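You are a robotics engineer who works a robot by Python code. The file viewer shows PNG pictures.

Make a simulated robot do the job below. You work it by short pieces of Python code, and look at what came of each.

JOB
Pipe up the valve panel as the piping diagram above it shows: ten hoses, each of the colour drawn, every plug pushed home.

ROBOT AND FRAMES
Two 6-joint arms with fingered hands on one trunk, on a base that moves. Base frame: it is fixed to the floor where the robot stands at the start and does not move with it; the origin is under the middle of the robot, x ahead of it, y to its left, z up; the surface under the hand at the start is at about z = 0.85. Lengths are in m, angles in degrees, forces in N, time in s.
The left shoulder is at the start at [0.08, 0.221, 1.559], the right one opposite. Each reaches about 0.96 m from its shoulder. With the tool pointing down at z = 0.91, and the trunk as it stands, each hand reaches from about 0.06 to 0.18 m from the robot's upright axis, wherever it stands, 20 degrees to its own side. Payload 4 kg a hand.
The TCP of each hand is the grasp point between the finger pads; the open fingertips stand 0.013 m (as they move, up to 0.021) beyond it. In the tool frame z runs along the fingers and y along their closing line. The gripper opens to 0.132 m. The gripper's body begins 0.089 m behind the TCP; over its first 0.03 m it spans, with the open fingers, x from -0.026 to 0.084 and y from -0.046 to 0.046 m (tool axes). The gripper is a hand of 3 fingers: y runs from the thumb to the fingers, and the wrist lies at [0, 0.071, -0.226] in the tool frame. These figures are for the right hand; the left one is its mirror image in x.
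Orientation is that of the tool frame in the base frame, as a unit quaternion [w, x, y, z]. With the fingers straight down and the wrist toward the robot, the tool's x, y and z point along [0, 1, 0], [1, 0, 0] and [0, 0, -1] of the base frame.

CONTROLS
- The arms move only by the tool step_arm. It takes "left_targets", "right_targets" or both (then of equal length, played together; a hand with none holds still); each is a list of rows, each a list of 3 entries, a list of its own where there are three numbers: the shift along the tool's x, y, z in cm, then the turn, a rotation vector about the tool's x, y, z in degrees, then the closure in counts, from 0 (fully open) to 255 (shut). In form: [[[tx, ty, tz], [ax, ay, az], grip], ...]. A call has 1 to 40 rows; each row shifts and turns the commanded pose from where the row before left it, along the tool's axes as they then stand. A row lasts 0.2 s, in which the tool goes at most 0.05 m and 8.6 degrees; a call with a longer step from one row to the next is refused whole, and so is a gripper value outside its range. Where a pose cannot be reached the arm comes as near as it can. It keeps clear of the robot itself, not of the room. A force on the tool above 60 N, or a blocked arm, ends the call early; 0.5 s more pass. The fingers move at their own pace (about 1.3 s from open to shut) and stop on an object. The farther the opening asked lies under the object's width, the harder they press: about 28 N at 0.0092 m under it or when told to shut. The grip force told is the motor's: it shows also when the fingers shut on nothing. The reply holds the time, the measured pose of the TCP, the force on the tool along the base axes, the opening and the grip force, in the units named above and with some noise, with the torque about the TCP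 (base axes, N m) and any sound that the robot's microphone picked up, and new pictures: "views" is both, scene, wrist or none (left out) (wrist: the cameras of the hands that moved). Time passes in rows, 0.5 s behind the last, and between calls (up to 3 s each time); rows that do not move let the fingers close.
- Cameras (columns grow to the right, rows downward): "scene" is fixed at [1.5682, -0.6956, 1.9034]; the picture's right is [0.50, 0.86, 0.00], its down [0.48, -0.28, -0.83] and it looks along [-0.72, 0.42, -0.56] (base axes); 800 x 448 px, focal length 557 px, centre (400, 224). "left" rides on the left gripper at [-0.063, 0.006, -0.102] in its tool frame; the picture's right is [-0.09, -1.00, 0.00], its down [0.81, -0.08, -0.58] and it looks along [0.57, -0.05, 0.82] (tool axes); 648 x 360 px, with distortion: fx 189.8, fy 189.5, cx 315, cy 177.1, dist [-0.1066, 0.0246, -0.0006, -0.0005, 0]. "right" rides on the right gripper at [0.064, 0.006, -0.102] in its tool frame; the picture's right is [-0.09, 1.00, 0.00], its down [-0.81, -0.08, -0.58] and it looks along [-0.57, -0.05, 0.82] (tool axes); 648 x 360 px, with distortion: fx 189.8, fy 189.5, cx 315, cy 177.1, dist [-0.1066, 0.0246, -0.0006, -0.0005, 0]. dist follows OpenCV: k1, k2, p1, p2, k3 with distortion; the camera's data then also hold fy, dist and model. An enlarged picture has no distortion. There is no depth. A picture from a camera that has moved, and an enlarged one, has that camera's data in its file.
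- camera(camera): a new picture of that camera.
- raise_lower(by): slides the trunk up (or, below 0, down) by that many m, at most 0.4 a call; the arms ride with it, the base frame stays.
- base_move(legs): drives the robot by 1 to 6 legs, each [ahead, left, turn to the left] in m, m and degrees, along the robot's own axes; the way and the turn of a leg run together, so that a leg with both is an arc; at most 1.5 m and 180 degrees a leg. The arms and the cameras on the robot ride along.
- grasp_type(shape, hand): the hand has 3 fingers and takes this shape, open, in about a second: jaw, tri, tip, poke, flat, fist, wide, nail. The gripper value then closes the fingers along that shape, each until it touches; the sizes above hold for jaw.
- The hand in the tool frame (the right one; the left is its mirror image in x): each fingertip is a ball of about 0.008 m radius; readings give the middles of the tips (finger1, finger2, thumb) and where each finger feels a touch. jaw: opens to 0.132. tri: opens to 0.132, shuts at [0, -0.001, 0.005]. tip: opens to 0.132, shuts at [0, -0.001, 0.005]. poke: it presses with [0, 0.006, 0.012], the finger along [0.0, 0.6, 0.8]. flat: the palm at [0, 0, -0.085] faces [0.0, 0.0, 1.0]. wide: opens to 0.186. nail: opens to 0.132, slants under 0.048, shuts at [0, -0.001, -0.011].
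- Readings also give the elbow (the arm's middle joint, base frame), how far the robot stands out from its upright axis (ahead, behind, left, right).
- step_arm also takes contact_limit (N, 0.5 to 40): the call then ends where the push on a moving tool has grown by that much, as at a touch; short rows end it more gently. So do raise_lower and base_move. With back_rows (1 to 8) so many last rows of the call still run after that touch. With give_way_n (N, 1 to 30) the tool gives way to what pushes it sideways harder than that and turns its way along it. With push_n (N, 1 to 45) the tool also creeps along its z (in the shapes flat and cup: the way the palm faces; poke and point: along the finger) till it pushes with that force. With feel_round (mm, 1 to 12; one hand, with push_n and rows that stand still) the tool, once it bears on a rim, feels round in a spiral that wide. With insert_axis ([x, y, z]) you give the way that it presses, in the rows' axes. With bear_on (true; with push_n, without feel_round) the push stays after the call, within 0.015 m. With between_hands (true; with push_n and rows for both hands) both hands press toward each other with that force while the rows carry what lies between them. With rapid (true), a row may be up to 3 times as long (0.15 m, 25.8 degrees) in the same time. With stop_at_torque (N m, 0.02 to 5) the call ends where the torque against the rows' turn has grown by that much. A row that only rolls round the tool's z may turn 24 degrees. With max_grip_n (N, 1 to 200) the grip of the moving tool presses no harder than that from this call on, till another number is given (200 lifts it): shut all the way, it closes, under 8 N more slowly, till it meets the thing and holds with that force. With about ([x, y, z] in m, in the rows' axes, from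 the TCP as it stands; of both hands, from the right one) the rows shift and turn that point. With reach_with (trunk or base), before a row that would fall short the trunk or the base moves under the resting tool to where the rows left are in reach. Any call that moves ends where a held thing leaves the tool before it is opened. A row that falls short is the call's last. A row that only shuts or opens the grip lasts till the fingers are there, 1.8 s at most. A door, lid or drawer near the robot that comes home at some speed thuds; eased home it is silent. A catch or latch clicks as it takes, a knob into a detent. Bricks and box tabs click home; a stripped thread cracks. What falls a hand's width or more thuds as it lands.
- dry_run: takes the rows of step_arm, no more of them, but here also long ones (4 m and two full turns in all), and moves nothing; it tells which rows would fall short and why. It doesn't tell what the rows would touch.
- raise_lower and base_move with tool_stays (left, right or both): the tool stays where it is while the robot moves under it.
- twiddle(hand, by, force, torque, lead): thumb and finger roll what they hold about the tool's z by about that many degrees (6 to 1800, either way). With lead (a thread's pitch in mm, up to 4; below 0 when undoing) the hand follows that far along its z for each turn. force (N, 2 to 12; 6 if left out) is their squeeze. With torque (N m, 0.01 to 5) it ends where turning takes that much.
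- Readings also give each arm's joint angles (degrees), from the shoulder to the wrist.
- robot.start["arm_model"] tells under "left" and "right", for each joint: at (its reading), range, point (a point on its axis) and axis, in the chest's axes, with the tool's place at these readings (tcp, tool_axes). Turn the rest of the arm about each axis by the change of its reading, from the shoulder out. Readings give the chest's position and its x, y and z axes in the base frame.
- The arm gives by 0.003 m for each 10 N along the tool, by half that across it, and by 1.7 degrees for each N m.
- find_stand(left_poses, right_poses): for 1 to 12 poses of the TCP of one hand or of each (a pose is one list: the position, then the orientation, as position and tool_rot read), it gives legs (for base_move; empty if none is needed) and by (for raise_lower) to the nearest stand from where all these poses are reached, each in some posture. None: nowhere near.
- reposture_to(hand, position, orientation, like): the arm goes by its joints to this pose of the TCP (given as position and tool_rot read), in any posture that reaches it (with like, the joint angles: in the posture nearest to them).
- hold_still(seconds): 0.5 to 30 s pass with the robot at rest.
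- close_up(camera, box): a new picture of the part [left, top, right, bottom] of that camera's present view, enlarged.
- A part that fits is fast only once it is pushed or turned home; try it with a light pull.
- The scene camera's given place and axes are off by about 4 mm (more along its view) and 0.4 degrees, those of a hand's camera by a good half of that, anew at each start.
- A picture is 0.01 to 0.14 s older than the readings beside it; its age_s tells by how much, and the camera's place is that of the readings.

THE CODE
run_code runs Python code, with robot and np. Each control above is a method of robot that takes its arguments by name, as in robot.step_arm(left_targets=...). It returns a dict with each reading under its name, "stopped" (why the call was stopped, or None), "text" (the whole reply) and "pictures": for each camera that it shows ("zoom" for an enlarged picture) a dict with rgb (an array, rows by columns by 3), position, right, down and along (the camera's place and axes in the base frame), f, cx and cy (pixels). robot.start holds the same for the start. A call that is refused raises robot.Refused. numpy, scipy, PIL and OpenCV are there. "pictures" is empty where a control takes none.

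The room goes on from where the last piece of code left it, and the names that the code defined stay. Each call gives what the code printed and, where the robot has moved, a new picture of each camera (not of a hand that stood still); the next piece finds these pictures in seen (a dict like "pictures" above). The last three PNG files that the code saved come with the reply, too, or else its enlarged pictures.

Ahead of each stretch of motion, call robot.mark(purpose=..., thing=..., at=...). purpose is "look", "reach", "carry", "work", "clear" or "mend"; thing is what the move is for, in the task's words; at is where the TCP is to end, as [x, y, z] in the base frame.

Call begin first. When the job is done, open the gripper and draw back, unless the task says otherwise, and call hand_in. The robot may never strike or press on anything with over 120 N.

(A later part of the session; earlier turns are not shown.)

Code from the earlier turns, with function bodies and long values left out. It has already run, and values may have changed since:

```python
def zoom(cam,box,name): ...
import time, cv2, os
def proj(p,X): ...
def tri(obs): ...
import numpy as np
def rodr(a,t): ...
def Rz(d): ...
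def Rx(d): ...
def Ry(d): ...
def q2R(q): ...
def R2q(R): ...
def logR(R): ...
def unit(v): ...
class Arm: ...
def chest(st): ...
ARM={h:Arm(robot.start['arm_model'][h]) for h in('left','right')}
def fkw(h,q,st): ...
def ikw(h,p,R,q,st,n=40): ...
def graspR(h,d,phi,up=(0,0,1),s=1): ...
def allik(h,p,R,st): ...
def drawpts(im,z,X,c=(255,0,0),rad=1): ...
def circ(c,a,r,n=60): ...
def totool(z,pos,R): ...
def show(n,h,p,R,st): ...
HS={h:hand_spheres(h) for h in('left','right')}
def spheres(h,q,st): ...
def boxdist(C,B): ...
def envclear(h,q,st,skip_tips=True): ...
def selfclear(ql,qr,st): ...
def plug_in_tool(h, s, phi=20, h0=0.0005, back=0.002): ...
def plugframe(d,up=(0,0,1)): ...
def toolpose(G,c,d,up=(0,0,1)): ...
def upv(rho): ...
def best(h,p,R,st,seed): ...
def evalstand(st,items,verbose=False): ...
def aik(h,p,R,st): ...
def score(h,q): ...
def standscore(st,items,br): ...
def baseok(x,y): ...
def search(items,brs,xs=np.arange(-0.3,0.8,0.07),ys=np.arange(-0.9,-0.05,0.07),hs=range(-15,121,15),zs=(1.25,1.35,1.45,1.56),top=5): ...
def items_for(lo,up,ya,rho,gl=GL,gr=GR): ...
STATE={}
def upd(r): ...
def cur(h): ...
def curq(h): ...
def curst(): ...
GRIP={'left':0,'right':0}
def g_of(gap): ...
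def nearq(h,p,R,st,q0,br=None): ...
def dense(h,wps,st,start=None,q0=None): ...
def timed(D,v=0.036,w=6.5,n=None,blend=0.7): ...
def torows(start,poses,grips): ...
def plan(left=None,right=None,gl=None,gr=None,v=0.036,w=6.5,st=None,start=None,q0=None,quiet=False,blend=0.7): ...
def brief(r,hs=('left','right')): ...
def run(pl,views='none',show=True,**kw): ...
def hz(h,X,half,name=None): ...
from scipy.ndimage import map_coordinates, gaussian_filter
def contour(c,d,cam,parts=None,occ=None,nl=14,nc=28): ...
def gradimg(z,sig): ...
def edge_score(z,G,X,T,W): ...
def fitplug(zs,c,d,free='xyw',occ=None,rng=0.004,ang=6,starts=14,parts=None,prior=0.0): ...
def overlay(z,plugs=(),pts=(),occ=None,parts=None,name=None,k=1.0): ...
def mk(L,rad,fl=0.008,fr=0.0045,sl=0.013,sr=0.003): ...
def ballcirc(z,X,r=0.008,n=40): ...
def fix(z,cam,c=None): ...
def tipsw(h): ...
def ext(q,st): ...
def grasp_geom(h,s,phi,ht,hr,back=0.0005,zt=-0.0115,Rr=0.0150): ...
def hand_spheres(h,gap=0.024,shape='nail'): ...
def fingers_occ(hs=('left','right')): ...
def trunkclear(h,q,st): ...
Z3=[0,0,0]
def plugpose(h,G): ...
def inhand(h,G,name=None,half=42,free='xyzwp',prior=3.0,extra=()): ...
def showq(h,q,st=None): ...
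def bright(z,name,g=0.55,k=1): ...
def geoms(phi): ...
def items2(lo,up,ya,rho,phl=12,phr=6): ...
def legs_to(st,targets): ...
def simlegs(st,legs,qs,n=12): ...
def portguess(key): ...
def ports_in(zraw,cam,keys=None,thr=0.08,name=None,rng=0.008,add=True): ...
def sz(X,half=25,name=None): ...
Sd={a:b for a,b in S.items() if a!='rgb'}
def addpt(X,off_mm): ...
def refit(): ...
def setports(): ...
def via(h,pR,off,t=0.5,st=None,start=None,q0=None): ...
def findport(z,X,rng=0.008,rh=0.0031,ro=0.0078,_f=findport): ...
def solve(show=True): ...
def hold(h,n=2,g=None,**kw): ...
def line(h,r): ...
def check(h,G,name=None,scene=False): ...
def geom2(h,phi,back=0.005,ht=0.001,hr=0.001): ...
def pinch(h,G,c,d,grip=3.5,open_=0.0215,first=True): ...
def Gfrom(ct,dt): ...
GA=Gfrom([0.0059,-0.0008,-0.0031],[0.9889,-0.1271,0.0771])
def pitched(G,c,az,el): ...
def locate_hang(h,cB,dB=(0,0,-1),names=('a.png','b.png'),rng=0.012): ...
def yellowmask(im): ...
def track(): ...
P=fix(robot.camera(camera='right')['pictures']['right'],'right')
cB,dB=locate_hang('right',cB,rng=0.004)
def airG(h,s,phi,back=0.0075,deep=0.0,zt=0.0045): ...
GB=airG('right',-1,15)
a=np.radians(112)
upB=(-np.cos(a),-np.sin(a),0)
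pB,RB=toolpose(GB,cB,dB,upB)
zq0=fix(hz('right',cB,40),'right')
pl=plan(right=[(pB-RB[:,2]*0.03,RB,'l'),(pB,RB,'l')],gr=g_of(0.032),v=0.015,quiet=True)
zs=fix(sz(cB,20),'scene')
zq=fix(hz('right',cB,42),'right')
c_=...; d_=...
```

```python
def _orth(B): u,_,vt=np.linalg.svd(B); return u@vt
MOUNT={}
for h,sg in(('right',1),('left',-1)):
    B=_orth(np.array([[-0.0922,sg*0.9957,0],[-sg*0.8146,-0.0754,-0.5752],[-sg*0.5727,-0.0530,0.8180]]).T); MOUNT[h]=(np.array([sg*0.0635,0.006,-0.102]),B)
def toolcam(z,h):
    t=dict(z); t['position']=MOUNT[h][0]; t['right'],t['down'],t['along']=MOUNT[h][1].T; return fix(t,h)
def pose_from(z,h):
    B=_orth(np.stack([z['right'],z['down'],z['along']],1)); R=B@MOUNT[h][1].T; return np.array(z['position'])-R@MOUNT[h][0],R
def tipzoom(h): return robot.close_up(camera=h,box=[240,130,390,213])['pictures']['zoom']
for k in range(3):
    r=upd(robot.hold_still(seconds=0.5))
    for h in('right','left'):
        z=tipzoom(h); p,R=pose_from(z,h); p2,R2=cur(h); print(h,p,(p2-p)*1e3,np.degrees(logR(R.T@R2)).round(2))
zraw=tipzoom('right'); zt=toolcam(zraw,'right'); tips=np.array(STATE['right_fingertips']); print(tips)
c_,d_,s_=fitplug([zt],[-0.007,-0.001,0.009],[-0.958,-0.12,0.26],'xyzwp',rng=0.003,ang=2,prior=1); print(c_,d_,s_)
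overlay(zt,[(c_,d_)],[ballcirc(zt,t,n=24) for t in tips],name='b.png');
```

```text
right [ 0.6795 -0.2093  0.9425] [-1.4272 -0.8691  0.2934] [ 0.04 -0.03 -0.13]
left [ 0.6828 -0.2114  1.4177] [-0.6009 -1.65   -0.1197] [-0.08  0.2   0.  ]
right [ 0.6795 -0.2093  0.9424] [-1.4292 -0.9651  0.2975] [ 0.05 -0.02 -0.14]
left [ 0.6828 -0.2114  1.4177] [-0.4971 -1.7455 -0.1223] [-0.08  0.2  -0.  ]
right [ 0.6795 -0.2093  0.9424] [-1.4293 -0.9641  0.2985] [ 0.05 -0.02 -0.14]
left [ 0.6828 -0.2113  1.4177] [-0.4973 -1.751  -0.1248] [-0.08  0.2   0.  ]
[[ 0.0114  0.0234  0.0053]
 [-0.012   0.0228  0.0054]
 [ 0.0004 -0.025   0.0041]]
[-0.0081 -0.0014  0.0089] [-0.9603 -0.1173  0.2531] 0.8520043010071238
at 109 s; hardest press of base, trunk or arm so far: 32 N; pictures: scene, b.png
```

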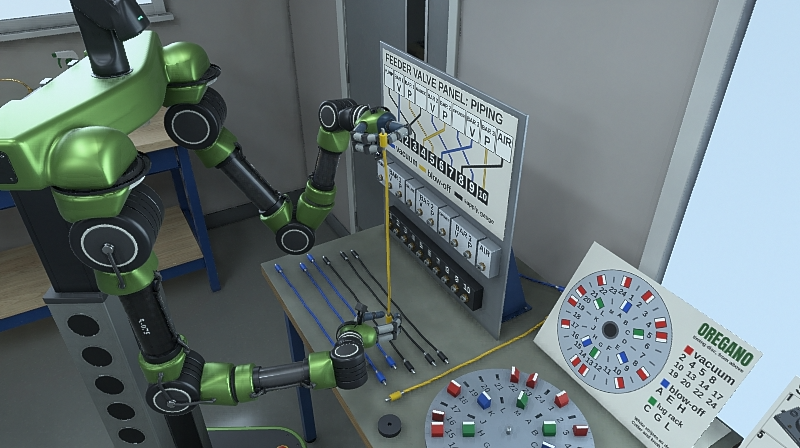

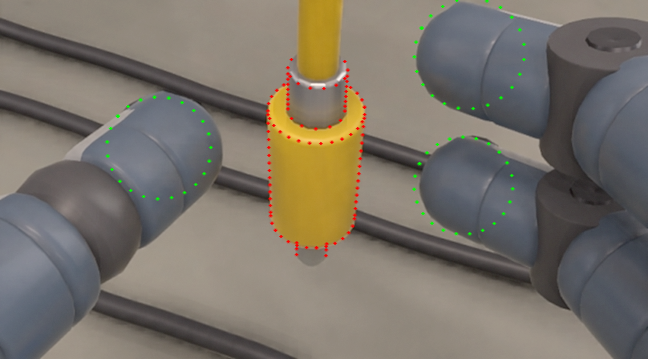

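```python
def sync(hs=('left','right')):
    """take the tool poses from the cameras' data, which are steadier than the readings"""
    for h in hs:
        z=robot.camera(camera=h)['pictures'][h]; p,R=pose_from(z,h); STATE[h+'_position']=p.tolist(); STATE[h+'_tool_rot']=R2q(R).tolist()
INH={}
def occ_tool(h):
    C,rr=fingers_occ((h,)); p,R=cur(h); return (C-p)@R,rr
def grip_fit(h,G=None,name=None,prior=1.0,scene=False,rng=0.003,ang=6):
    G=G or INH[h]; ct=-G[0].T@G[1]; dt=G[0][0]; zraw=tipzoom(h); zt=toolcam(zraw,h); zs=[zt]; p,R=pose_from(zraw,h); occ=occ_tool(h)
    c_,d_,s_=fitplug(zs,ct,dt,'xyzwp',occ=occ,rng=rng,ang=ang,prior=prior)
    print(h,'in hand',(c_*1e3).round(1),'pitch',round(np.degrees(np.arcsin(d_[2])),1),'yaw',round(np.degrees(np.arcsin(d_[1])),1),'score',round(s_,2))
    if name: overlay(zt,[(c_,d_)],occ=occ,name=name)
    INH[h]=Gfrom(c_,d_); return c_,d_
GRIP['right']=255
r=upd(robot.step_arm(right_targets=[[[-0.1,-0.15,0.27],Z3,g_of(0.026)],[Z3,Z3,g_of(0.022)],[Z3,Z3,255]],max_grip_n=10)); line('right',r)
grip_fit('right',GB,'a.png')
r=upd(robot.hold_still(seconds=2)); line('right',r); grip_fit('right',None,'b.png'); line('left',r)
```

```text
right t 111.0 F [-0.02, -0.04, 0.19] M [0.02, -0.03, -0.01] gap 0.0101 grip 10.1 tips [[0.0115, 0.0122, 0.0044], [-0.012, 0.0131, 0.005], [0.0001, -0.0123, 0.0029]] touch [[0.0069, 0.0082, 0.003], [-0.0104, 0.0071, 0.0037], [-0.0014, -0.0052, 0.0039]]  []
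right in hand [-8.2  1.6  6. ] pitch 20.9 yaw -11.3 score 0.77
right t 114.2 F [0.03, 0.03, 0.41] M [0.01, -0.01, 0.0] gap 0.0096 grip 10.1 tips [[0.012, 0.0097, 0.0043], [-0.012, 0.0131, 0.005], [0.0001, -0.0123, 0.0029]] touch [[0.0084, 0.0069, 0.0044], [-0.0096, 0.0072, 0.0054], [-0.0009, -0.0047, 0.0039]]  []
right in hand [-8.4  1.5  6. ] pitch 21.2 yaw -11.2 score 0.81
left t 114.2 F [-0.03, 0.02, -0.95] M [0.0, -0.02, 0.03] gap 0.0077 grip 3.1 tips [[-0.0118, 0.012, -0.0101], [0.0121, 0.0114, -0.01], [0.0007, -0.0122, -0.0134]] touch [[-0.0083, 0.0069, -0.0072], [0.0079, 0.0067, -0.0036], [0.0, -0.0055, -0.0092]]  []
at 114 s; hardest press of base, trunk or arm so far: 32 N; pictures: scene, right, a.png, b.png
```

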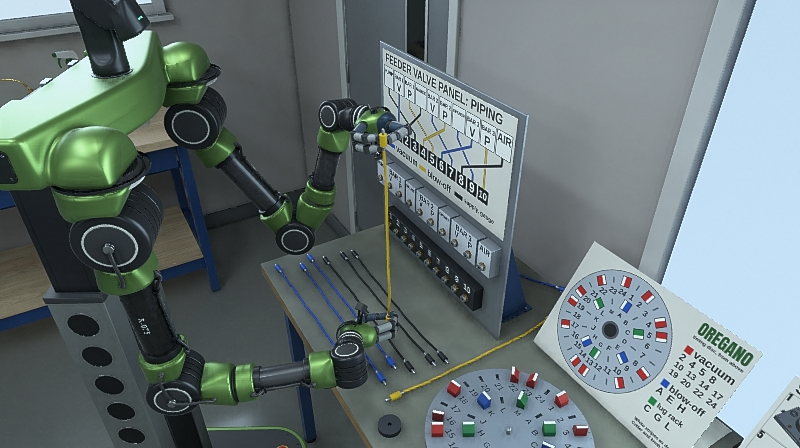

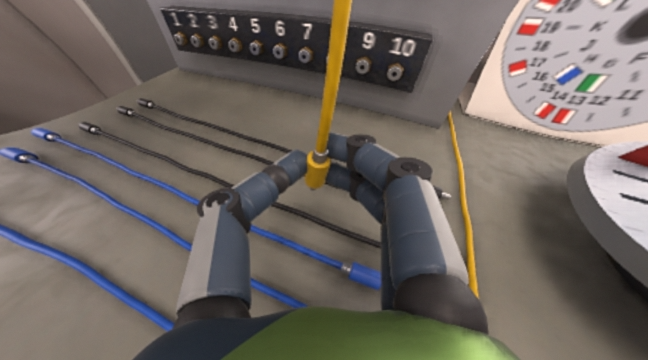

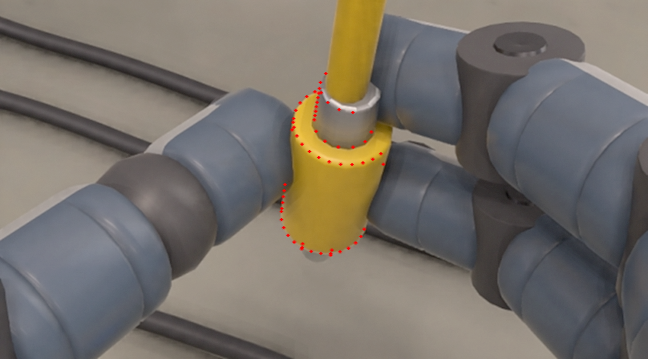

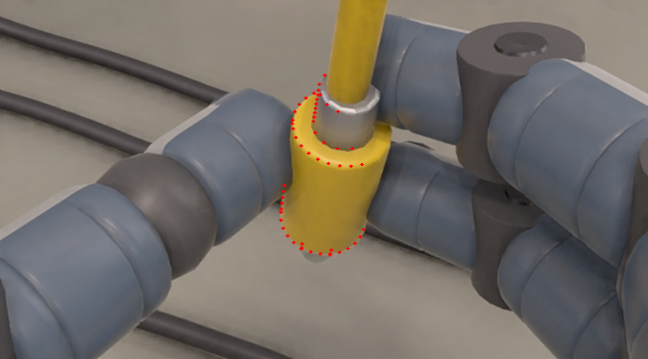

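```python
sync(); HS['right']=hand_spheres('right',0.012,'jaw')
grip_fit('left',GA)
def at_port(h,key,gap,rho,G=None,off=(0,0,0)):
    """tool pose with the body's front face gap before the port's face"""
    return toolpose(G or INH[h],portguess(key)+np.array(off)-[0,0.0128+gap,0],(0,1,0),upv(rho))
def hosespan(pl):
    o=[]
    for i in range(pl['n']):
        f=[]
        for h in('left','right'):
            p,R=pl['poses'][h][i] if h in pl['poses'] else cur(h); G=INH[h]; F=R@G[0].T; f.append(p-F@G[1]-0.021*F[:,0])
        o.append(round(float(np.linalg.norm(f[0]-f[1])),3))
    return o
st=curst()
for rho in(-60,-45,-30,-15,0,20):
    p,R=at_port('right','L9',0,rho); q=aik('right',p,R,st); print('R',rho,q and (q[0].round(),envclear('right',q[0],st)))
tR=(*at_port('right','L9',0.028,-35),'j')
tL=pitched(INH['left'],(0.61,-0.20,1.25),40,62)
pl=plan(left=[tL],right=[via('right',tR,(0.01,-0.03,0.02)),tR],v=0.025,w=6,blend=2); print(hosespan(pl))
print(np.array([t[0] for t in pl['poses']['right']])[::4])
```

```text
left in hand [ 6.9 -0.7 -2.1] pitch 5.7 yaw -7.0 score 0.74
R -60 (array([ -13.,   40.,   49.,   22.,  -71., -101.]), (np.float64(0.016650552007159612), 0, 'L9'))
R -45 (array([-18.,  38.,  59.,   6., -74., -96.]), (np.float64(0.016522065812176828), 0, 'L9'))
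R -30 (array([-23.,  36.,  65., -10., -76., -94.]), (np.float64(0.01652984711514192), 0, 'L9'))
R -15 (array([-28.,  36.,  67., -26., -77., -91.]), (np.float64(0.016656465137875255), 0, 'L9'))
R 0 (array([-34.,  36.,  65., -42., -77., -89.]), (np.float64(0.016762297237680593), 0, 'L9'))
R 20 (array([-40.,  37.,  56., -64., -78., -83.]), (np.float64(0.015016968321177928), 2, 'L8'))
left 27 rows {'margin': (-10.6, 19, 'J2'), 'env': (0.126, 16, 37, 'table'), 'trunk': 0.065, 'jump': 5} end [-31.   1. 155. -49. -87. -91.]
right 27 rows {'margin': (27.3, 11, 'J4'), 'env': (0.045, 26, 0, 'L9'), 'trunk': 0.062, 'jump': 4} end [-21.  31.  72.  -4. -79. -95.]
arm-arm (0.139, 26)
[0.451, 0.444, 0.435, 0.426, 0.418, 0.409, 0.401, 0.394, 0.387, 0.38, 0.373, 0.368, 0.364, 0.36, 0.358, 0.357, 0.357, 0.356, 0.355, 0.354, 0.353, 0.352, 0.35, 0.349, 0.347, 0.346, 0.345]
[[ 0.6767 -0.2059  0.9396]
 [ 0.6822 -0.1801  0.9473]
 [ 0.6847 -0.1575  0.9544]
 [ 0.687  -0.1378  0.9565]
 [ 0.6888 -0.1087  0.947 ]
 [ 0.6946 -0.082   0.9373]
 [ 0.7084 -0.0606  0.9338]]
at 114 s; hardest press of base, trunk or arm so far: 32 N; pictures: 238_zoom.png
```

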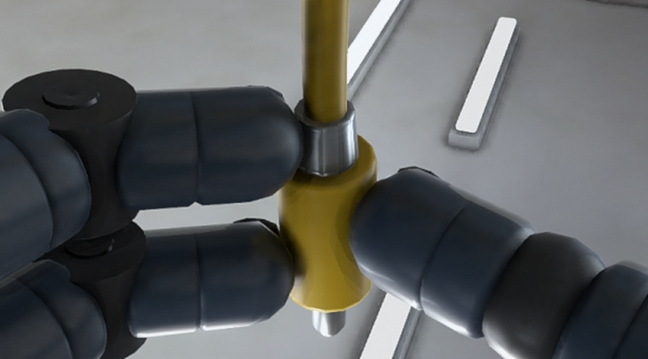

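```python
tL=pitched(INH['left'],(0.60,-0.175,1.24),5,55)
pl=plan(left=[tL],right=[via('right',tR,(0.01,-0.03,0.02)),tR],v=0.025,w=6,blend=2); print(hosespan(pl)[::3])
def ok(pl,env=0.006,m=2,sc=0.03):
    for h in pl['rows']: assert pl['rep'][h]['env'][0]>env and pl['rep'][h]['margin'][0]>m and pl['rep'][h]['jump']<25,pl['rep']
    assert pl['sc'][0]>sc,pl['sc']
ok(pl)
robot.mark(purpose='carry',thing='yellow hose plug to port 10',at=at_port('right','L9',0,-35)[0].tolist())
r=run(pl); line('left',r); line('right',r); sync()
grip_fit('right',None,'a.png')
zraw=hz('right',portguess('L9'),50); ports_in(zraw,'right',['L9','L8'],name='b.png',add=False)
z=fix(sz(portguess('L9')-[0,0.03,0],24),'scene'); overlay(z,[plugpose('right',INH['right'])[:2]],name='c.png');
```

```text
left 27 rows {'margin': (-2.4, 26, 'J2'), 'env': (0.125, 26, 37, 'table'), 'trunk': 0.136, 'jump': 2} end [   6.    8.  149.   19.  -87. -122.]
right 27 rows {'margin': (27.3, 11, 'J4'), 'env': (0.045, 26, 0, 'L9'), 'trunk': 0.062, 'jump': 4} end [-21.  31.  72.  -4. -79. -95.]
arm-arm (0.148, 26)
[0.451, 0.425, 0.399, 0.376, 0.358, 0.349, 0.345, 0.34, 0.334]
Traceback (most recent call last):
  File "code65", line 7, in <module>
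    ok(pl)
    ~~^^^^
  File "code65", line 5, in ok
    for h in pl['rows']: assert pl['rep'][h]['env'][0]>env and pl['rep'][h]['margin'][0]>m and pl['rep'][h]['jump']<25,pl['rep']
                                ^^^^^^^^^^^^^^^^^^^^^^^^^^^^^^^^^^^^^^^^^^^^^^^^^^^^^^^^^^^^^^^^^^^^^^^^^^^^^^^^^^^^^^
AssertionError: {'left': {'margin': (-2.4, 26, 'J2'), 'env': (0.125, 26, 37, 'table'), 'trunk': 0.136, 'jump': 2}, 'right': {'margin': (27.3, 11, 'J4'), 'env': (0.045, 26, 0, 'L9'), 'trunk': 0.062, 'jump': 4}}
at 114 s; hardest press of base, trunk or arm so far: 32 N; pictures: none, as the robot has not moved
```

```python
tL=pitched(INH['left'],(0.625,-0.16,1.24),-5,50)
pl=plan(left=[tL],right=[via('right',tR,(0.01,-0.03,0.02)),tR],v=0.025,w=6,blend=2); print(hosespan(pl)[::3])
ok(pl)
robot.mark(purpose='carry',thing='yellow hose plug to port 10',at=at_port('right','L9',0,-35)[0].tolist())
r=run(pl); line('left',r); line('right',r); sync()
grip_fit('right',None,'a.png')
zraw=hz('right',portguess('L9'),50); ports_in(zraw,'right',['L9','L8'],name='b.png',add=False)
z=fix(sz(portguess('L9')-[0,0.03,0],24),'scene'); overlay(z,[plugpose('right',INH['right'])[:2]],name='c.png');
```

```text
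left 27 rows {'margin': (6.2, 21, 'J2'), 'env': (0.138, 26, 17, 'panel'), 'trunk': 0.186, 'jump': 1} end [   6.   17.  141.   27.  -92. -129.]
right 27 rows {'margin': (27.3, 11, 'J4'), 'env': (0.045, 26, 0, 'L9'), 'trunk': 0.062, 'jump': 4} end [-21.  31.  72.  -4. -79. -95.]
arm-arm (0.125, 26)
[0.451, 0.425, 0.398, 0.375, 0.356, 0.346, 0.34, 0.332, 0.323]
left [0.6517, -0.1868, 1.3264] F [-0.3, 0.1, 0.1] M [0.03, -0.01, 0.03] gap 0.0001 grip 3.6 q [7.4, 21.1, 0.0, 141.5, 40.9, -84.4, -115.3]
right [0.6885, -0.1333, 0.9567] F [0.0, 0.3, -0.7] M [0.01, -0.04, 0.03] gap 0.0097 grip 9.8 q [-12.2, 9.5, 0.0, 94.3, 34.5, -88.0, -41.7]
t 117.7 stopped stopped in row 16 (left hand): the held thing left the tool; the commanded pose is now the measured one st [ 0.459 -0.676 60.869  1.398] ['right_touch: [[0.0082, 0.007, 0.0034], [-0.0096, 0.007, 0.0048], [-0.0015, -0.0043, 0.0028]]', 'heard: thud', 'hardest press of base, trunk or arm so far: 32 N', 'stopped in row 16 (left hand): the held thing left the tool; the commanded pose is now the measured one']
left t 117.7 F [-0.3, 0.1, 0.1] M [0.03, -0.01, 0.03] gap 0.0001 grip 3.6 tips [[-0.0126, 0.0066, -0.0109], [0.0116, 0.0065, -0.011], [0.0003, -0.0074, -0.0119]] touch None stopped in row 16 (left hand): the held thing left the tool; the comma ['heard: thud']
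right t 117.7 F [0.0, 0.3, -0.7] M [0.01, -0.04, 0.03] gap 0.0097 grip 9.8 tips [[0.012, 0.0097, 0.0043], [-0.012, 0.0131, 0.005], [0.0001, -0.011, 0.0028]] touch [[0.0082, 0.007, 0.0034], [-0.0096, 0.007, 0.0048], [-0.0015, -0.0043, 0.0028]] stopped in row 16 (left hand): the held thing left the tool; the comma ['heard: thud']
right in hand [-9.1  1.6  6.6] pitch 22.9 yaw -12.3 score 0.72
{}
at 118 s; hardest press of base, trunk or arm so far: 32 N; pictures: scene, right, left, a.png, b.png, c.png
```

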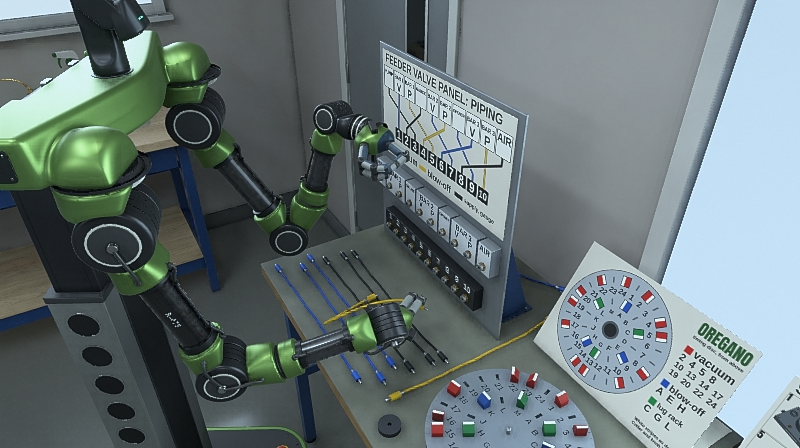

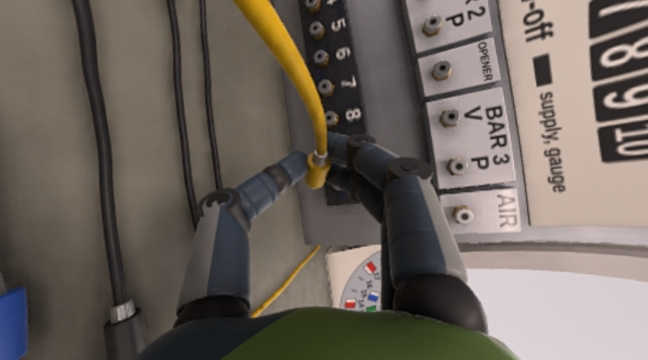

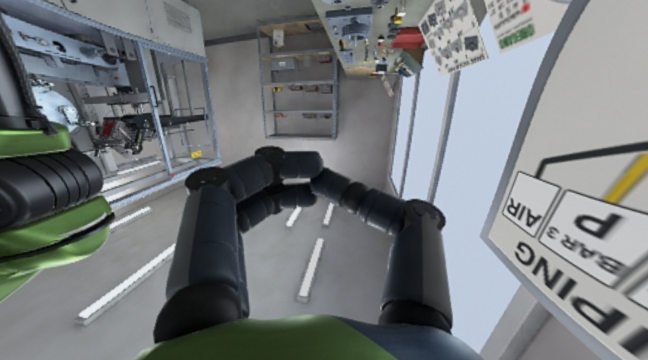

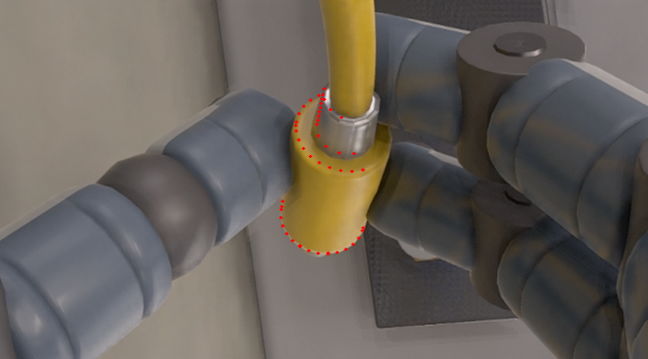

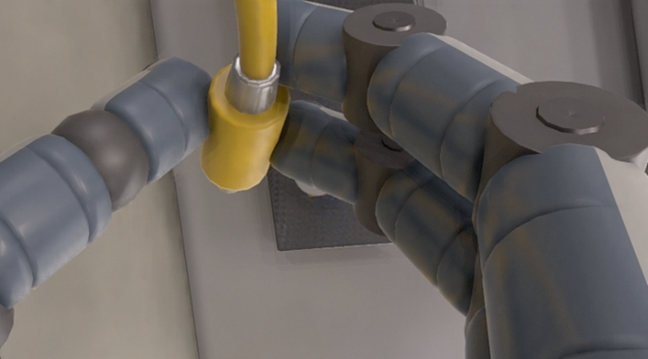

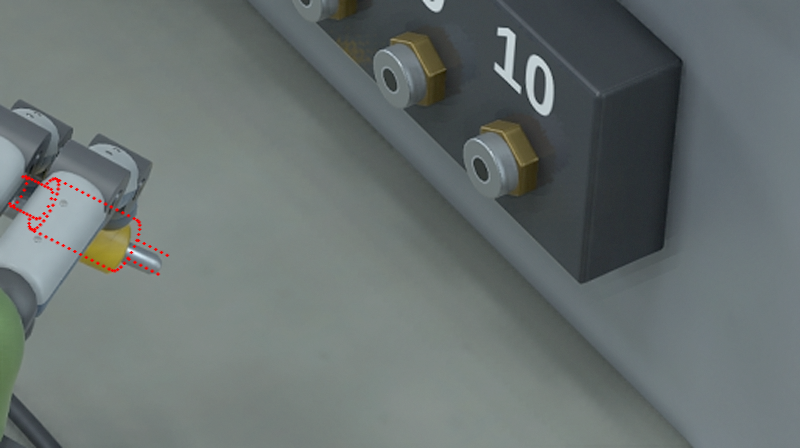

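```python
zoom('scene',[290,255,470,385],'a.png'); zr=robot.camera(camera='right')['pictures']['right']; bright(zr,'b.png',0.8,1.6)
```

```text
at 118 s; hardest press of base, trunk or arm so far: 32 N; pictures: a.png, b.png
```

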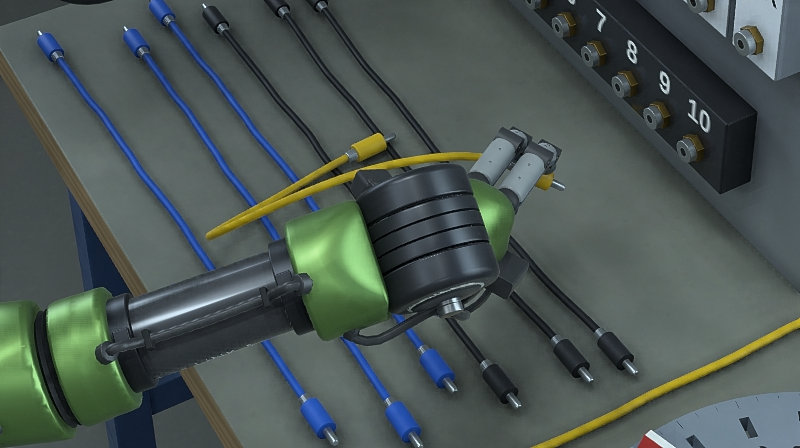

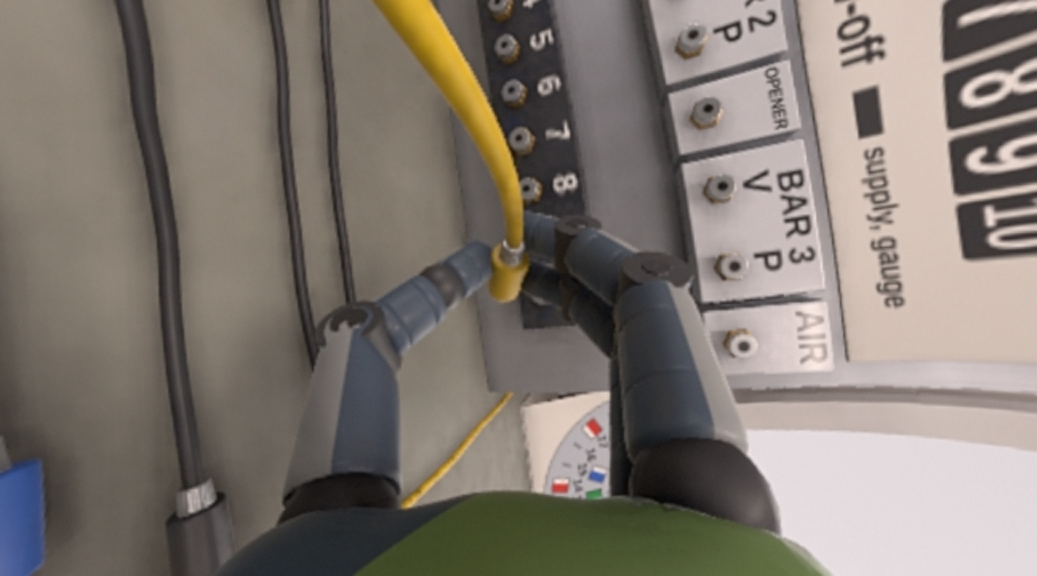

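```python
HS['left']=hand_spheres('left',0.03,'jaw')
GA=airG('left',-1,15)
def airpose(G,c,az,d=(0,0,-1),backoff=0.0):
    a=np.radians(az); p,R=toolpose(G,c,d,(-np.cos(a),-np.sin(a),0)); return p-backoff*np.array([np.cos(a),np.sin(a),0]),R
st=curst(); H=np.array([0.56,-0.195,0.93])
for az in(20,35,50,65):
    q=aik('left',*airpose(GA,H,az),st)[0]; q2=aik('left',*airpose(GA,H,az,backoff=0.07),st)[0]; print('L',az,q.round(),q2.round(),envclear('left',q,st),round(trunkclear('left',q2,st),3))
for az in(90,110,130,150):
    p,R,_=pitched(INH['right'],H+[0,0,0.486],az,90); q=aik('right',p,R,st); print('R',az,q and q[0].round())
for rho in(30,55,80):
    p,R=at_port('left','L9',0,rho,GA); q=aik('left',p,R,st); print('Lport',rho,q and (q[0].round(),envclear('left',q[0],st)))
for rho in(-20,0,20):
    p,R=at_port('right','U8',0,rho); q=aik('right',p,R,st); print('Rport',rho,q and (q[0].round(),envclear('right',q[0],st)))
```

```text
L 20 [  24.  -13.  106.   74. -107.    3.] [  38.  -17.  109.   73. -120.   -2.] (np.float64(0.07555426779739961), 23, 'table') -0.007
L 35 [ 21. -22. 113.  74. -88.   6.] [  35.  -29.  117.   74. -102.   -0.] (np.float64(0.07559640357863019), 23, 'table') -0.061
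L 50 [ 10. -29. 118.  73. -63.  11.] [ 22. -39. 122.  76. -73.   2.] (np.float64(0.07564256997955877), 23, 'table') -0.056
L 65 [ -7. -33. 119.  66. -32.  24.] [-15. -44. 124.  73. -22.  17.] (np.float64(0.07565653397958917), 23, 'table') 0.078
R 90 [-61.  16. 128. -95. -61. -44.]
R 110 [-51.  11. 136. -66. -45. -51.]
R 130 [-38.  10. 136. -22. -32. -72.]
R 150 [ -27.   15.  130.   32.  -32. -105.]
Lport 30 (array([ -12.,   27.,   82.,  -19., -104.,  -52.]), (np.float64(0.008737926860472145), 23, 'U7'))
Lport 55 (array([ -4.,  17.,  90.,   2., -87., -50.]), (np.float64(0.011647989932439533), 15, 'L8'))
Lport 80 (array([  3.,  11.,  86.,  27., -66., -58.]), (np.float64(0.014510272694537606), 23, 'L6'))
Rport -20 (array([-27.,  41.,  81., -20., -93., -99.]), (np.float64(0.017682171375293446), 0, 'U8'))
Rport 0 (array([ -34.,   40.,   80.,  -41.,  -90., -102.]), (np.float64(0.017848623465701742), 0, 'U8'))
Rport 20 (array([ -40.,   39.,   76.,  -62.,  -86., -102.]), (np.float64(0.01778659691149497), 0, 'U8'))
at 118 s; hardest press of base, trunk or arm so far: 32 N; pictures: none, as the robot has not moved
```

```python
H=np.array([0.635,-0.17,0.93])
preL=(*airpose(GA,H,25,backoff=0.065),'j'); q=aik('left',*preL[:2],st)[0]; print(q.round(),trunkclear('left',q,st))
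tR=pitched(INH['right'],H+[0,0,0.486],125,90)
print(plugpose('right',INH['right'])[:2])
WR=[pitched(INH['right'],(0.69,-0.15,1.08),85,25),pitched(INH['right'],(0.665,-0.17,1.27),110,65),tR]
pl=plan(left=[via('left',preL,(-0.07,-0.02,0),0.4),preL],right=WR,gl=g_of(0.036),v=0.025,w=6,blend=2)
for h in ARM: print(np.array([t[0] for t in pl['poses'][h]])[::4])
print([q.round().tolist() for q in pl['QQ']['right']][::3])
```

```text
[ 20. -16. 109.  74. -98.   5.] 0.0015693003654404653
(array([ 0.6908, -0.1241,  0.9544]), array([ 0.4979,  0.6995, -0.5126]))
left 34 rows {'margin': (6.9, 0, 'J2'), 'env': (0.076, 33, 23, 'table'), 'trunk': 0.002, 'jump': 4} end [ 20. -16. 109.  74. -98.   5.]
right 34 rows {'margin': (9.9, 27, 'J2'), 'env': (0.073, 0, 17, 'table'), 'trunk': 0.065, 'jump': 5} end [-28.  12. 134. -13. -31. -76.]
arm-arm (0.057, 19)
[[ 0.651  -0.1871  1.3242]
 [ 0.6283 -0.1883  1.2902]
 [ 0.6021 -0.1877  1.2592]
 [ 0.5773 -0.1846  1.2296]
 [ 0.5747 -0.1708  1.1933]
 [ 0.5778 -0.158   1.1436]
 [ 0.5787 -0.1557  1.0816]
 [ 0.5772 -0.1692  1.0114]
 [ 0.5732 -0.1976  0.9431]]
[[ 0.6871 -0.1349  0.9584]
 [ 0.6883 -0.1404  0.9838]
 [ 0.6896 -0.1463  1.0109]
 [ 0.6909 -0.1522  1.038 ]
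 [ 0.6921 -0.1581  1.0653]
 [ 0.6871 -0.1646  1.1254]
 [ 0.6761 -0.1717  1.217 ]
 [ 0.6603 -0.1735  1.3104]
 [ 0.6409 -0.1704  1.3996]]
[[-12.0, 10.0, 94.0, 34.0, -88.0, -42.0], [-16.0, 11.0, 101.0, 20.0, -92.0, -45.0], [-20.0, 11.0, 107.0, 5.0, -96.0, -52.0], [-25.0, 12.0, 112.0, -10.0, -97.0, -60.0], [-31.0, 12.0, 116.0, -26.0, -95.0, -69.0], [-37.0, 11.0, 118.0, -40.0, -91.0, -77.0], [-40.0, 9.0, 121.0, -49.0, -83.0, -83.0], [-38.0, 4.0, 130.0, -46.0, -70.0, -83.0], [-34.0, 2.0, 135.0, -37.0, -55.0, -82.0], [-30.0, 3.0, 137.0, -26.0, -43.0, -82.0], [-28.0, 8.0, 136.0, -17.0, -36.0, -79.0], [-28.0, 12.0, 134.0, -13.0, -31.0, -76.0]]
at 118 s; hardest press of base, trunk or arm so far: 32 N; pictures: none, as the robot has not moved
```

```python
waitL=(*airpose(GA,(0.535,-0.165,1.03),15),'j')
pl=plan(left=[via('left',waitL,(-0.07,0,0),0.4),waitL],right=WR,gl=g_of(0.036),v=0.025,w=6,blend=2); ok(pl)
robot.mark(purpose='mend',thing='fallen plug of the yellow hose, lifted to hang for the left hand',at=tR[0].tolist())
upd(robot.grasp_type(shape='jaw',hand='left')); GRIP['left']=0
r=run(pl); line('right',r); sync()
upd(robot.hold_still(seconds=6)); grip_fit('right',None,'a.png'); zoom('scene',[300,110,560,370],'b.png');
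```

```text
left 34 rows {'margin': (-4.8, 33, 'J4'), 'env': (0.1, 30, 29, 'U1'), 'trunk': 0.07, 'jump': 4} end [  29.   -4.  115.   83. -120.   19.]
right 34 rows {'margin': (9.9, 27, 'J2'), 'env': (0.073, 0, 17, 'table'), 'trunk': 0.065, 'jump': 5} end [-28.  12. 134. -13. -31. -76.]
arm-arm (0.095, 21)
Traceback (most recent call last):
  File "code70", line 3, in <module>
    pl=plan(left=[via('left',waitL,(-0.07,0,0),0.4),waitL],right=WR,gl=g_of(0.036),v=0.025,w=6,blend=2); ok(pl)
                                                                                                         ~~^^^^
  File "code65", line 5, in ok
    for h in pl['rows']: assert pl['rep'][h]['env'][0]>env and pl['rep'][h]['margin'][0]>m and pl['rep'][h]['jump']<25,pl['rep']
                                ^^^^^^^^^^^^^^^^^^^^^^^^^^^^^^^^^^^^^^^^^^^^^^^^^^^^^^^^^^^^^^^^^^^^^^^^^^^^^^^^^^^^^^
AssertionError: {'left': {'margin': (-4.8, 33, 'J4'), 'env': (0.1, 30, 29, 'U1'), 'trunk': 0.07, 'jump': 4}, 'right': {'margin': (9.9, 27, 'J2'), 'env': (0.073, 0, 17, 'table'), 'trunk': 0.065, 'jump': 5}}
at 118 s; hardest press of base, trunk or arm so far: 32 N; pictures: none, as the robot has not moved
```

```python
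waitL=(*airpose(GA,(0.545,-0.16,1.02),30),'j')
pl=plan(left=[via('left',waitL,(-0.06,0,0),0.4),waitL],right=WR,gl=g_of(0.036),v=0.025,w=6,blend=2); ok(pl)
robot.mark(purpose='mend',thing='fallen plug of the yellow hose, lifted to hang for the left hand',at=tR[0].tolist())
upd(robot.grasp_type(shape='jaw',hand='left')); GRIP['left']=0
r=run(pl); line('right',r); sync()
upd(robot.hold_still(seconds=6)); grip_fit('right',None,'a.png'); zoom('scene',[300,110,560,370],'b.png');
```

```text
left 34 rows {'margin': (6.9, 0, 'J2'), 'env': (0.107, 27, 2, 'U5'), 'trunk': 0.015, 'jump': 4} end [  26.  -13.  121.   77. -103.   20.]
right 34 rows {'margin': (9.9, 27, 'J2'), 'env': (0.073, 0, 17, 'table'), 'trunk': 0.065, 'jump': 5} end [-28.  12. 134. -13. -31. -76.]
arm-arm (0.084, 21)
left [0.542, -0.1626, 1.0247] F [-0.1, -0.2, -1.1] M [-0.02, -0.01, 0.0] gap 0.0353 grip 0.1 q [26.5, -13.6, 0.0, 121.3, 77.6, -103.1, 19.5]
right [0.6411, -0.1682, 1.4056] F [1.5, 0.3, -1.0] M [-0.01, -0.01, 0.0] gap 0.0096 grip 10.3 q [-27.9, 11.9, 0.0, 134.4, -13.4, -30.9, -76.4]
t 127.3 stopped None st [ 0.457 -0.676 60.869  1.4  ] ['right_touch: [[0.0062, 0.0076, 0.0026], [-0.0096, 0.0066, 0.005], [-0.001, -0.0046, 0.0029]]', 'hardest press of base, trunk or arm so far: 32 N']
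right t 127.3 F [1.5, 0.3, -1.0] M [-0.01, -0.01, 0.0] gap 0.0096 grip 10.3 tips [[0.012, 0.0097, 0.0043], [-0.012, 0.0131, 0.005], [0.0001, -0.011, 0.0028]] touch [[0.0062, 0.0076, 0.0026], [-0.0096, 0.0066, 0.005], [-0.001, -0.0046, 0.0029]]  []
right in hand [-9.7  1.2  6.4] pitch 24.7 yaw -12.4 score 0.86
at 137 s; hardest press of base, trunk or arm so far: 32 N; pictures: scene, right, left, a.png, b.png
```

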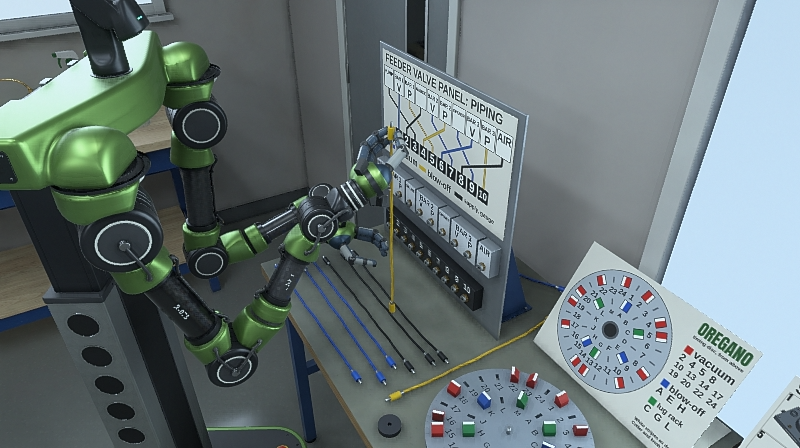

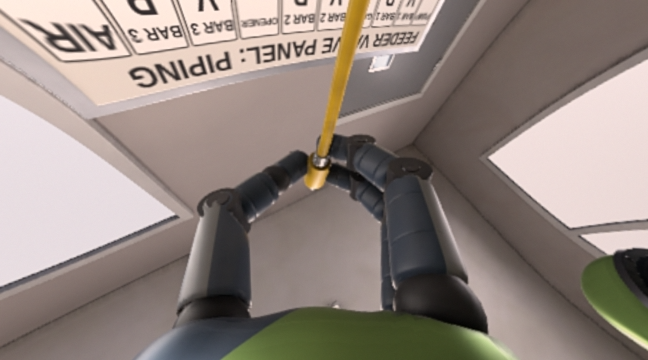

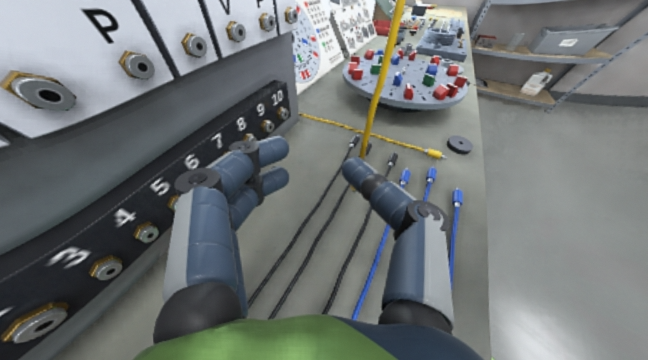

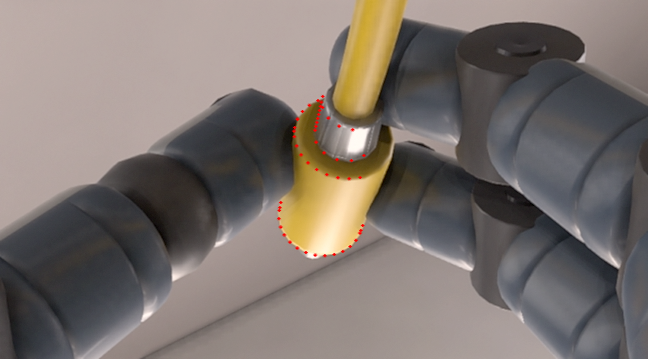

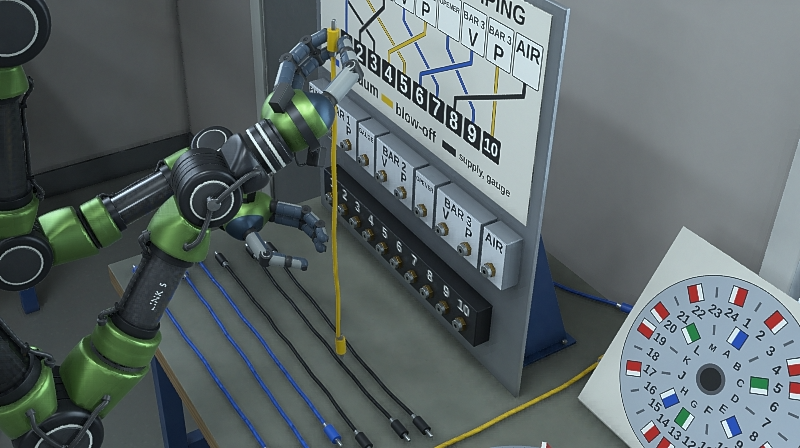

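```python
def hangguess(holder):
    c,d,F=plugpose(holder,INH[holder]); return c+[0,0,-0.4905]
g=hangguess('right'); zs=fix(sz(g,22),'scene'); cA,dA,s_=fitplug([zs],g,(0,0,-1),'yzwp',rng=0.012,ang=5,starts=24); print(g,cA,dA,s_)
GA=airG('left',-1,15,back=0.0015)
robot.mark(purpose='reach',thing='hanging plug of the yellow hose',at=airpose(GA,cA,25)[0].tolist())
pl=plan(left=[(*airpose(GA,cA,25,backoff=0.045),'l')],gl=g_of(0.034),v=0.025); ok(pl)
r=run(pl,show=False); sync()
cA,dA=locate_hang('left',cA,dA,rng=0.006)
```

```text
[ 0.6369 -0.1687  0.9261] [ 0.6373 -0.1635  0.9261] [-0.0015  0.0633 -0.998 ] 0.8423518519096626
left 7 rows {'margin': (13.1, 0, 'J4'), 'env': (0.062, 6, 2, 'table'), 'trunk': 0.012, 'jump': 4} end [ 17. -13. 103.  79. -94.   9.]
arm-arm (0.245, 0)
plug [ 0.6484 -0.17    0.9356] [ 0.      0.0606 -0.9982] 0.55
at 146 s; hardest press of base, trunk or arm so far: 32 N; pictures: scene, left, a.png, b.png
```

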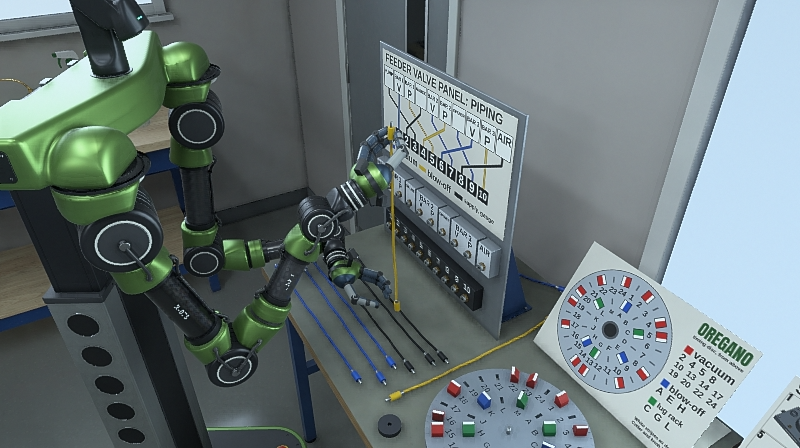

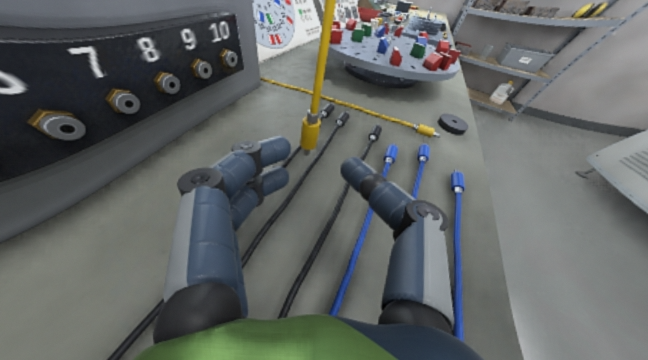

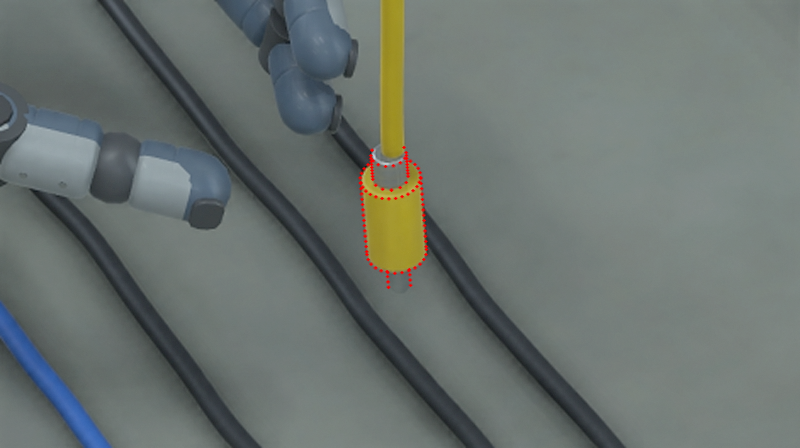

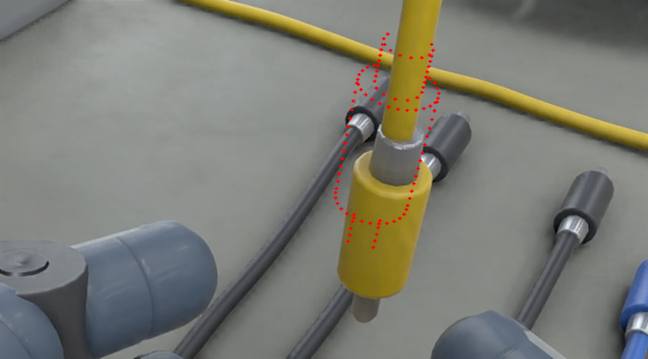

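```python
def colmask(im,col):
    im=im.astype(float); R_,G_,B_=im[...,0],im[...,1],im[...,2]
    if col=='y': return (R_>1.6*B_+10)&(G_>1.4*B_)&(R_>G_*0.95)
    if col=='b': return (B_>1.5*R_+15)&(B_>1.25*G_)
def track2(h,c,col='y'):
    P=robot.camera(camera=h)['pictures'][h]; u,v=proj(fix(P,h),c).astype(int); box=(max(u-60,0),max(v-35,0),u+60,v+35)
    m=colmask(P['rgb'][box[1]:box[3],box[0]:box[2]],col).astype(np.uint8); m=cv2.morphologyEx(m,cv2.MORPH_OPEN,np.ones((12,12),np.uint8)); ys,xs=np.nonzero(m)
    return (round(float(xs.mean()+box[0]),1),round(float(ys.mean()+box[1]),1)) if len(xs) else None
for k in range(3):
    print([track2('left',g) for j in range(7)],upd(robot.hold_still(seconds=2))['clock'])
grip_fit('right',None,'a.png');
```

```text
[(311.6, 136.0), (311.6, 136.0), (311.6, 136.0), (311.6, 136.0), (311.6, 136.0), (311.6, 136.0), (311.6, 136.0)] 148.9
[(314.8, 136.8), (313.0, 136.9), (312.9, 136.8), (313.0, 136.8), (313.0, 136.9), (312.9, 136.8), (312.9, 136.8)] 151.3
[(317.1, 136.6), (321.0, 137.9), (323.3, 139.1), (315.6, 136.5), (315.6, 136.5), (315.6, 136.6), (315.6, 136.6)] 155.1
right in hand [-9.8  1.2  6.5] pitch 24.6 yaw -12.4 score 0.86
at 156 s; hardest press of base, trunk or arm so far: 32 N; pictures: scene, a.png
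```

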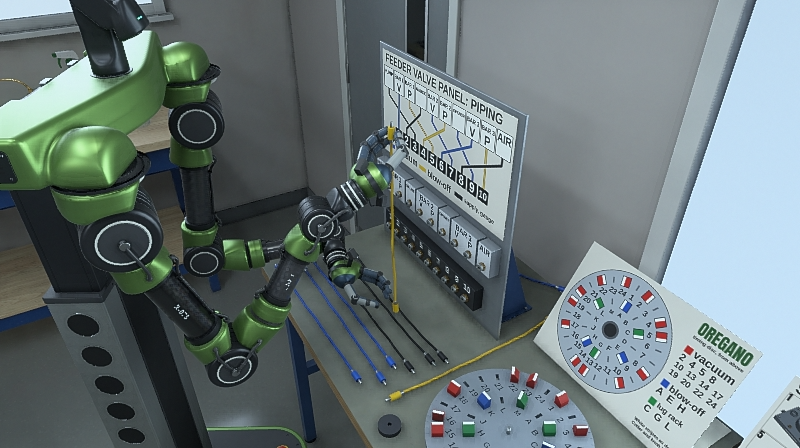

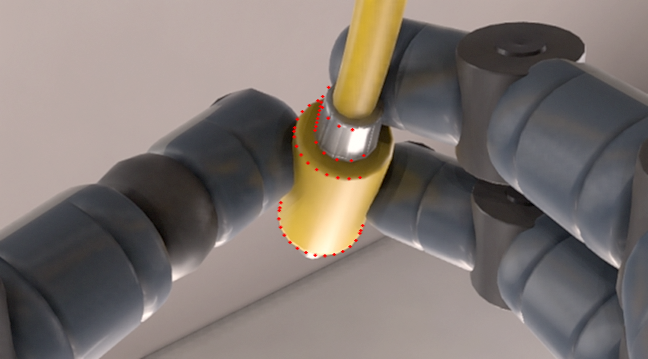

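```python
def frozen(h,c,n=8):
    last=None
    for k in range(n):
        P=robot.camera(camera=h)['pictures'][h]['rgb'][60:220,240:390].astype(float); P=gaussian_filter(P,(1.5,1.5,0))
        if last is not None and np.abs(P-last).max()<9: return True
        last=P
    return False
def sample(h,c,d,n=5,rng=0.008):
    out=[]
    for k in range(n):
        fz=frozen(h,c); zs=fix(sz(c,22),'scene'); zq=fix(hz(h,c,40),h)
        c_,d_,s_=fitplug([zs,zq],c,d,'xyzwp',occ=fingers_occ((h,)),rng=rng,ang=4,starts=20,prior=1); print(fz,c_,d_,round(s_,2)); out.append((c_,d_,s_))
        if k<n-1: upd(robot.hold_still(seconds=0.6))
    good=[o for o in out if o[2]>0.62] or out
    return np.mean([o[0] for o in good],0),unit(np.mean([o[1] for o in good],0))
cA,dA=sample('left',np.array([0.639,-0.167,0.927]),dA); print(cA,dA)
```

```text
True [ 0.6389 -0.1638  0.9254] [ 0.0149  0.0591 -0.9981] 0.7
True [ 0.6399 -0.1698  0.9243] [ 0.0235  0.0322 -0.9992] 0.67
True [ 0.639  -0.1645  0.9229] [ 0.0004  0.0547 -0.9985] 0.71
True [ 0.6401 -0.1691  0.9254] [ 0.0244  0.0348 -0.9991] 0.68
True [ 0.6386 -0.1657  0.9242] [ 0.0039  0.054  -0.9985] 0.67
[ 0.6393 -0.1666  0.9244] [ 0.0134  0.0469 -0.9988]
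at 158 s; hardest press of base, trunk or arm so far: 32 N; pictures: scene, 321_zoom.png, 325_zoom.png, 327_zoom.png
```

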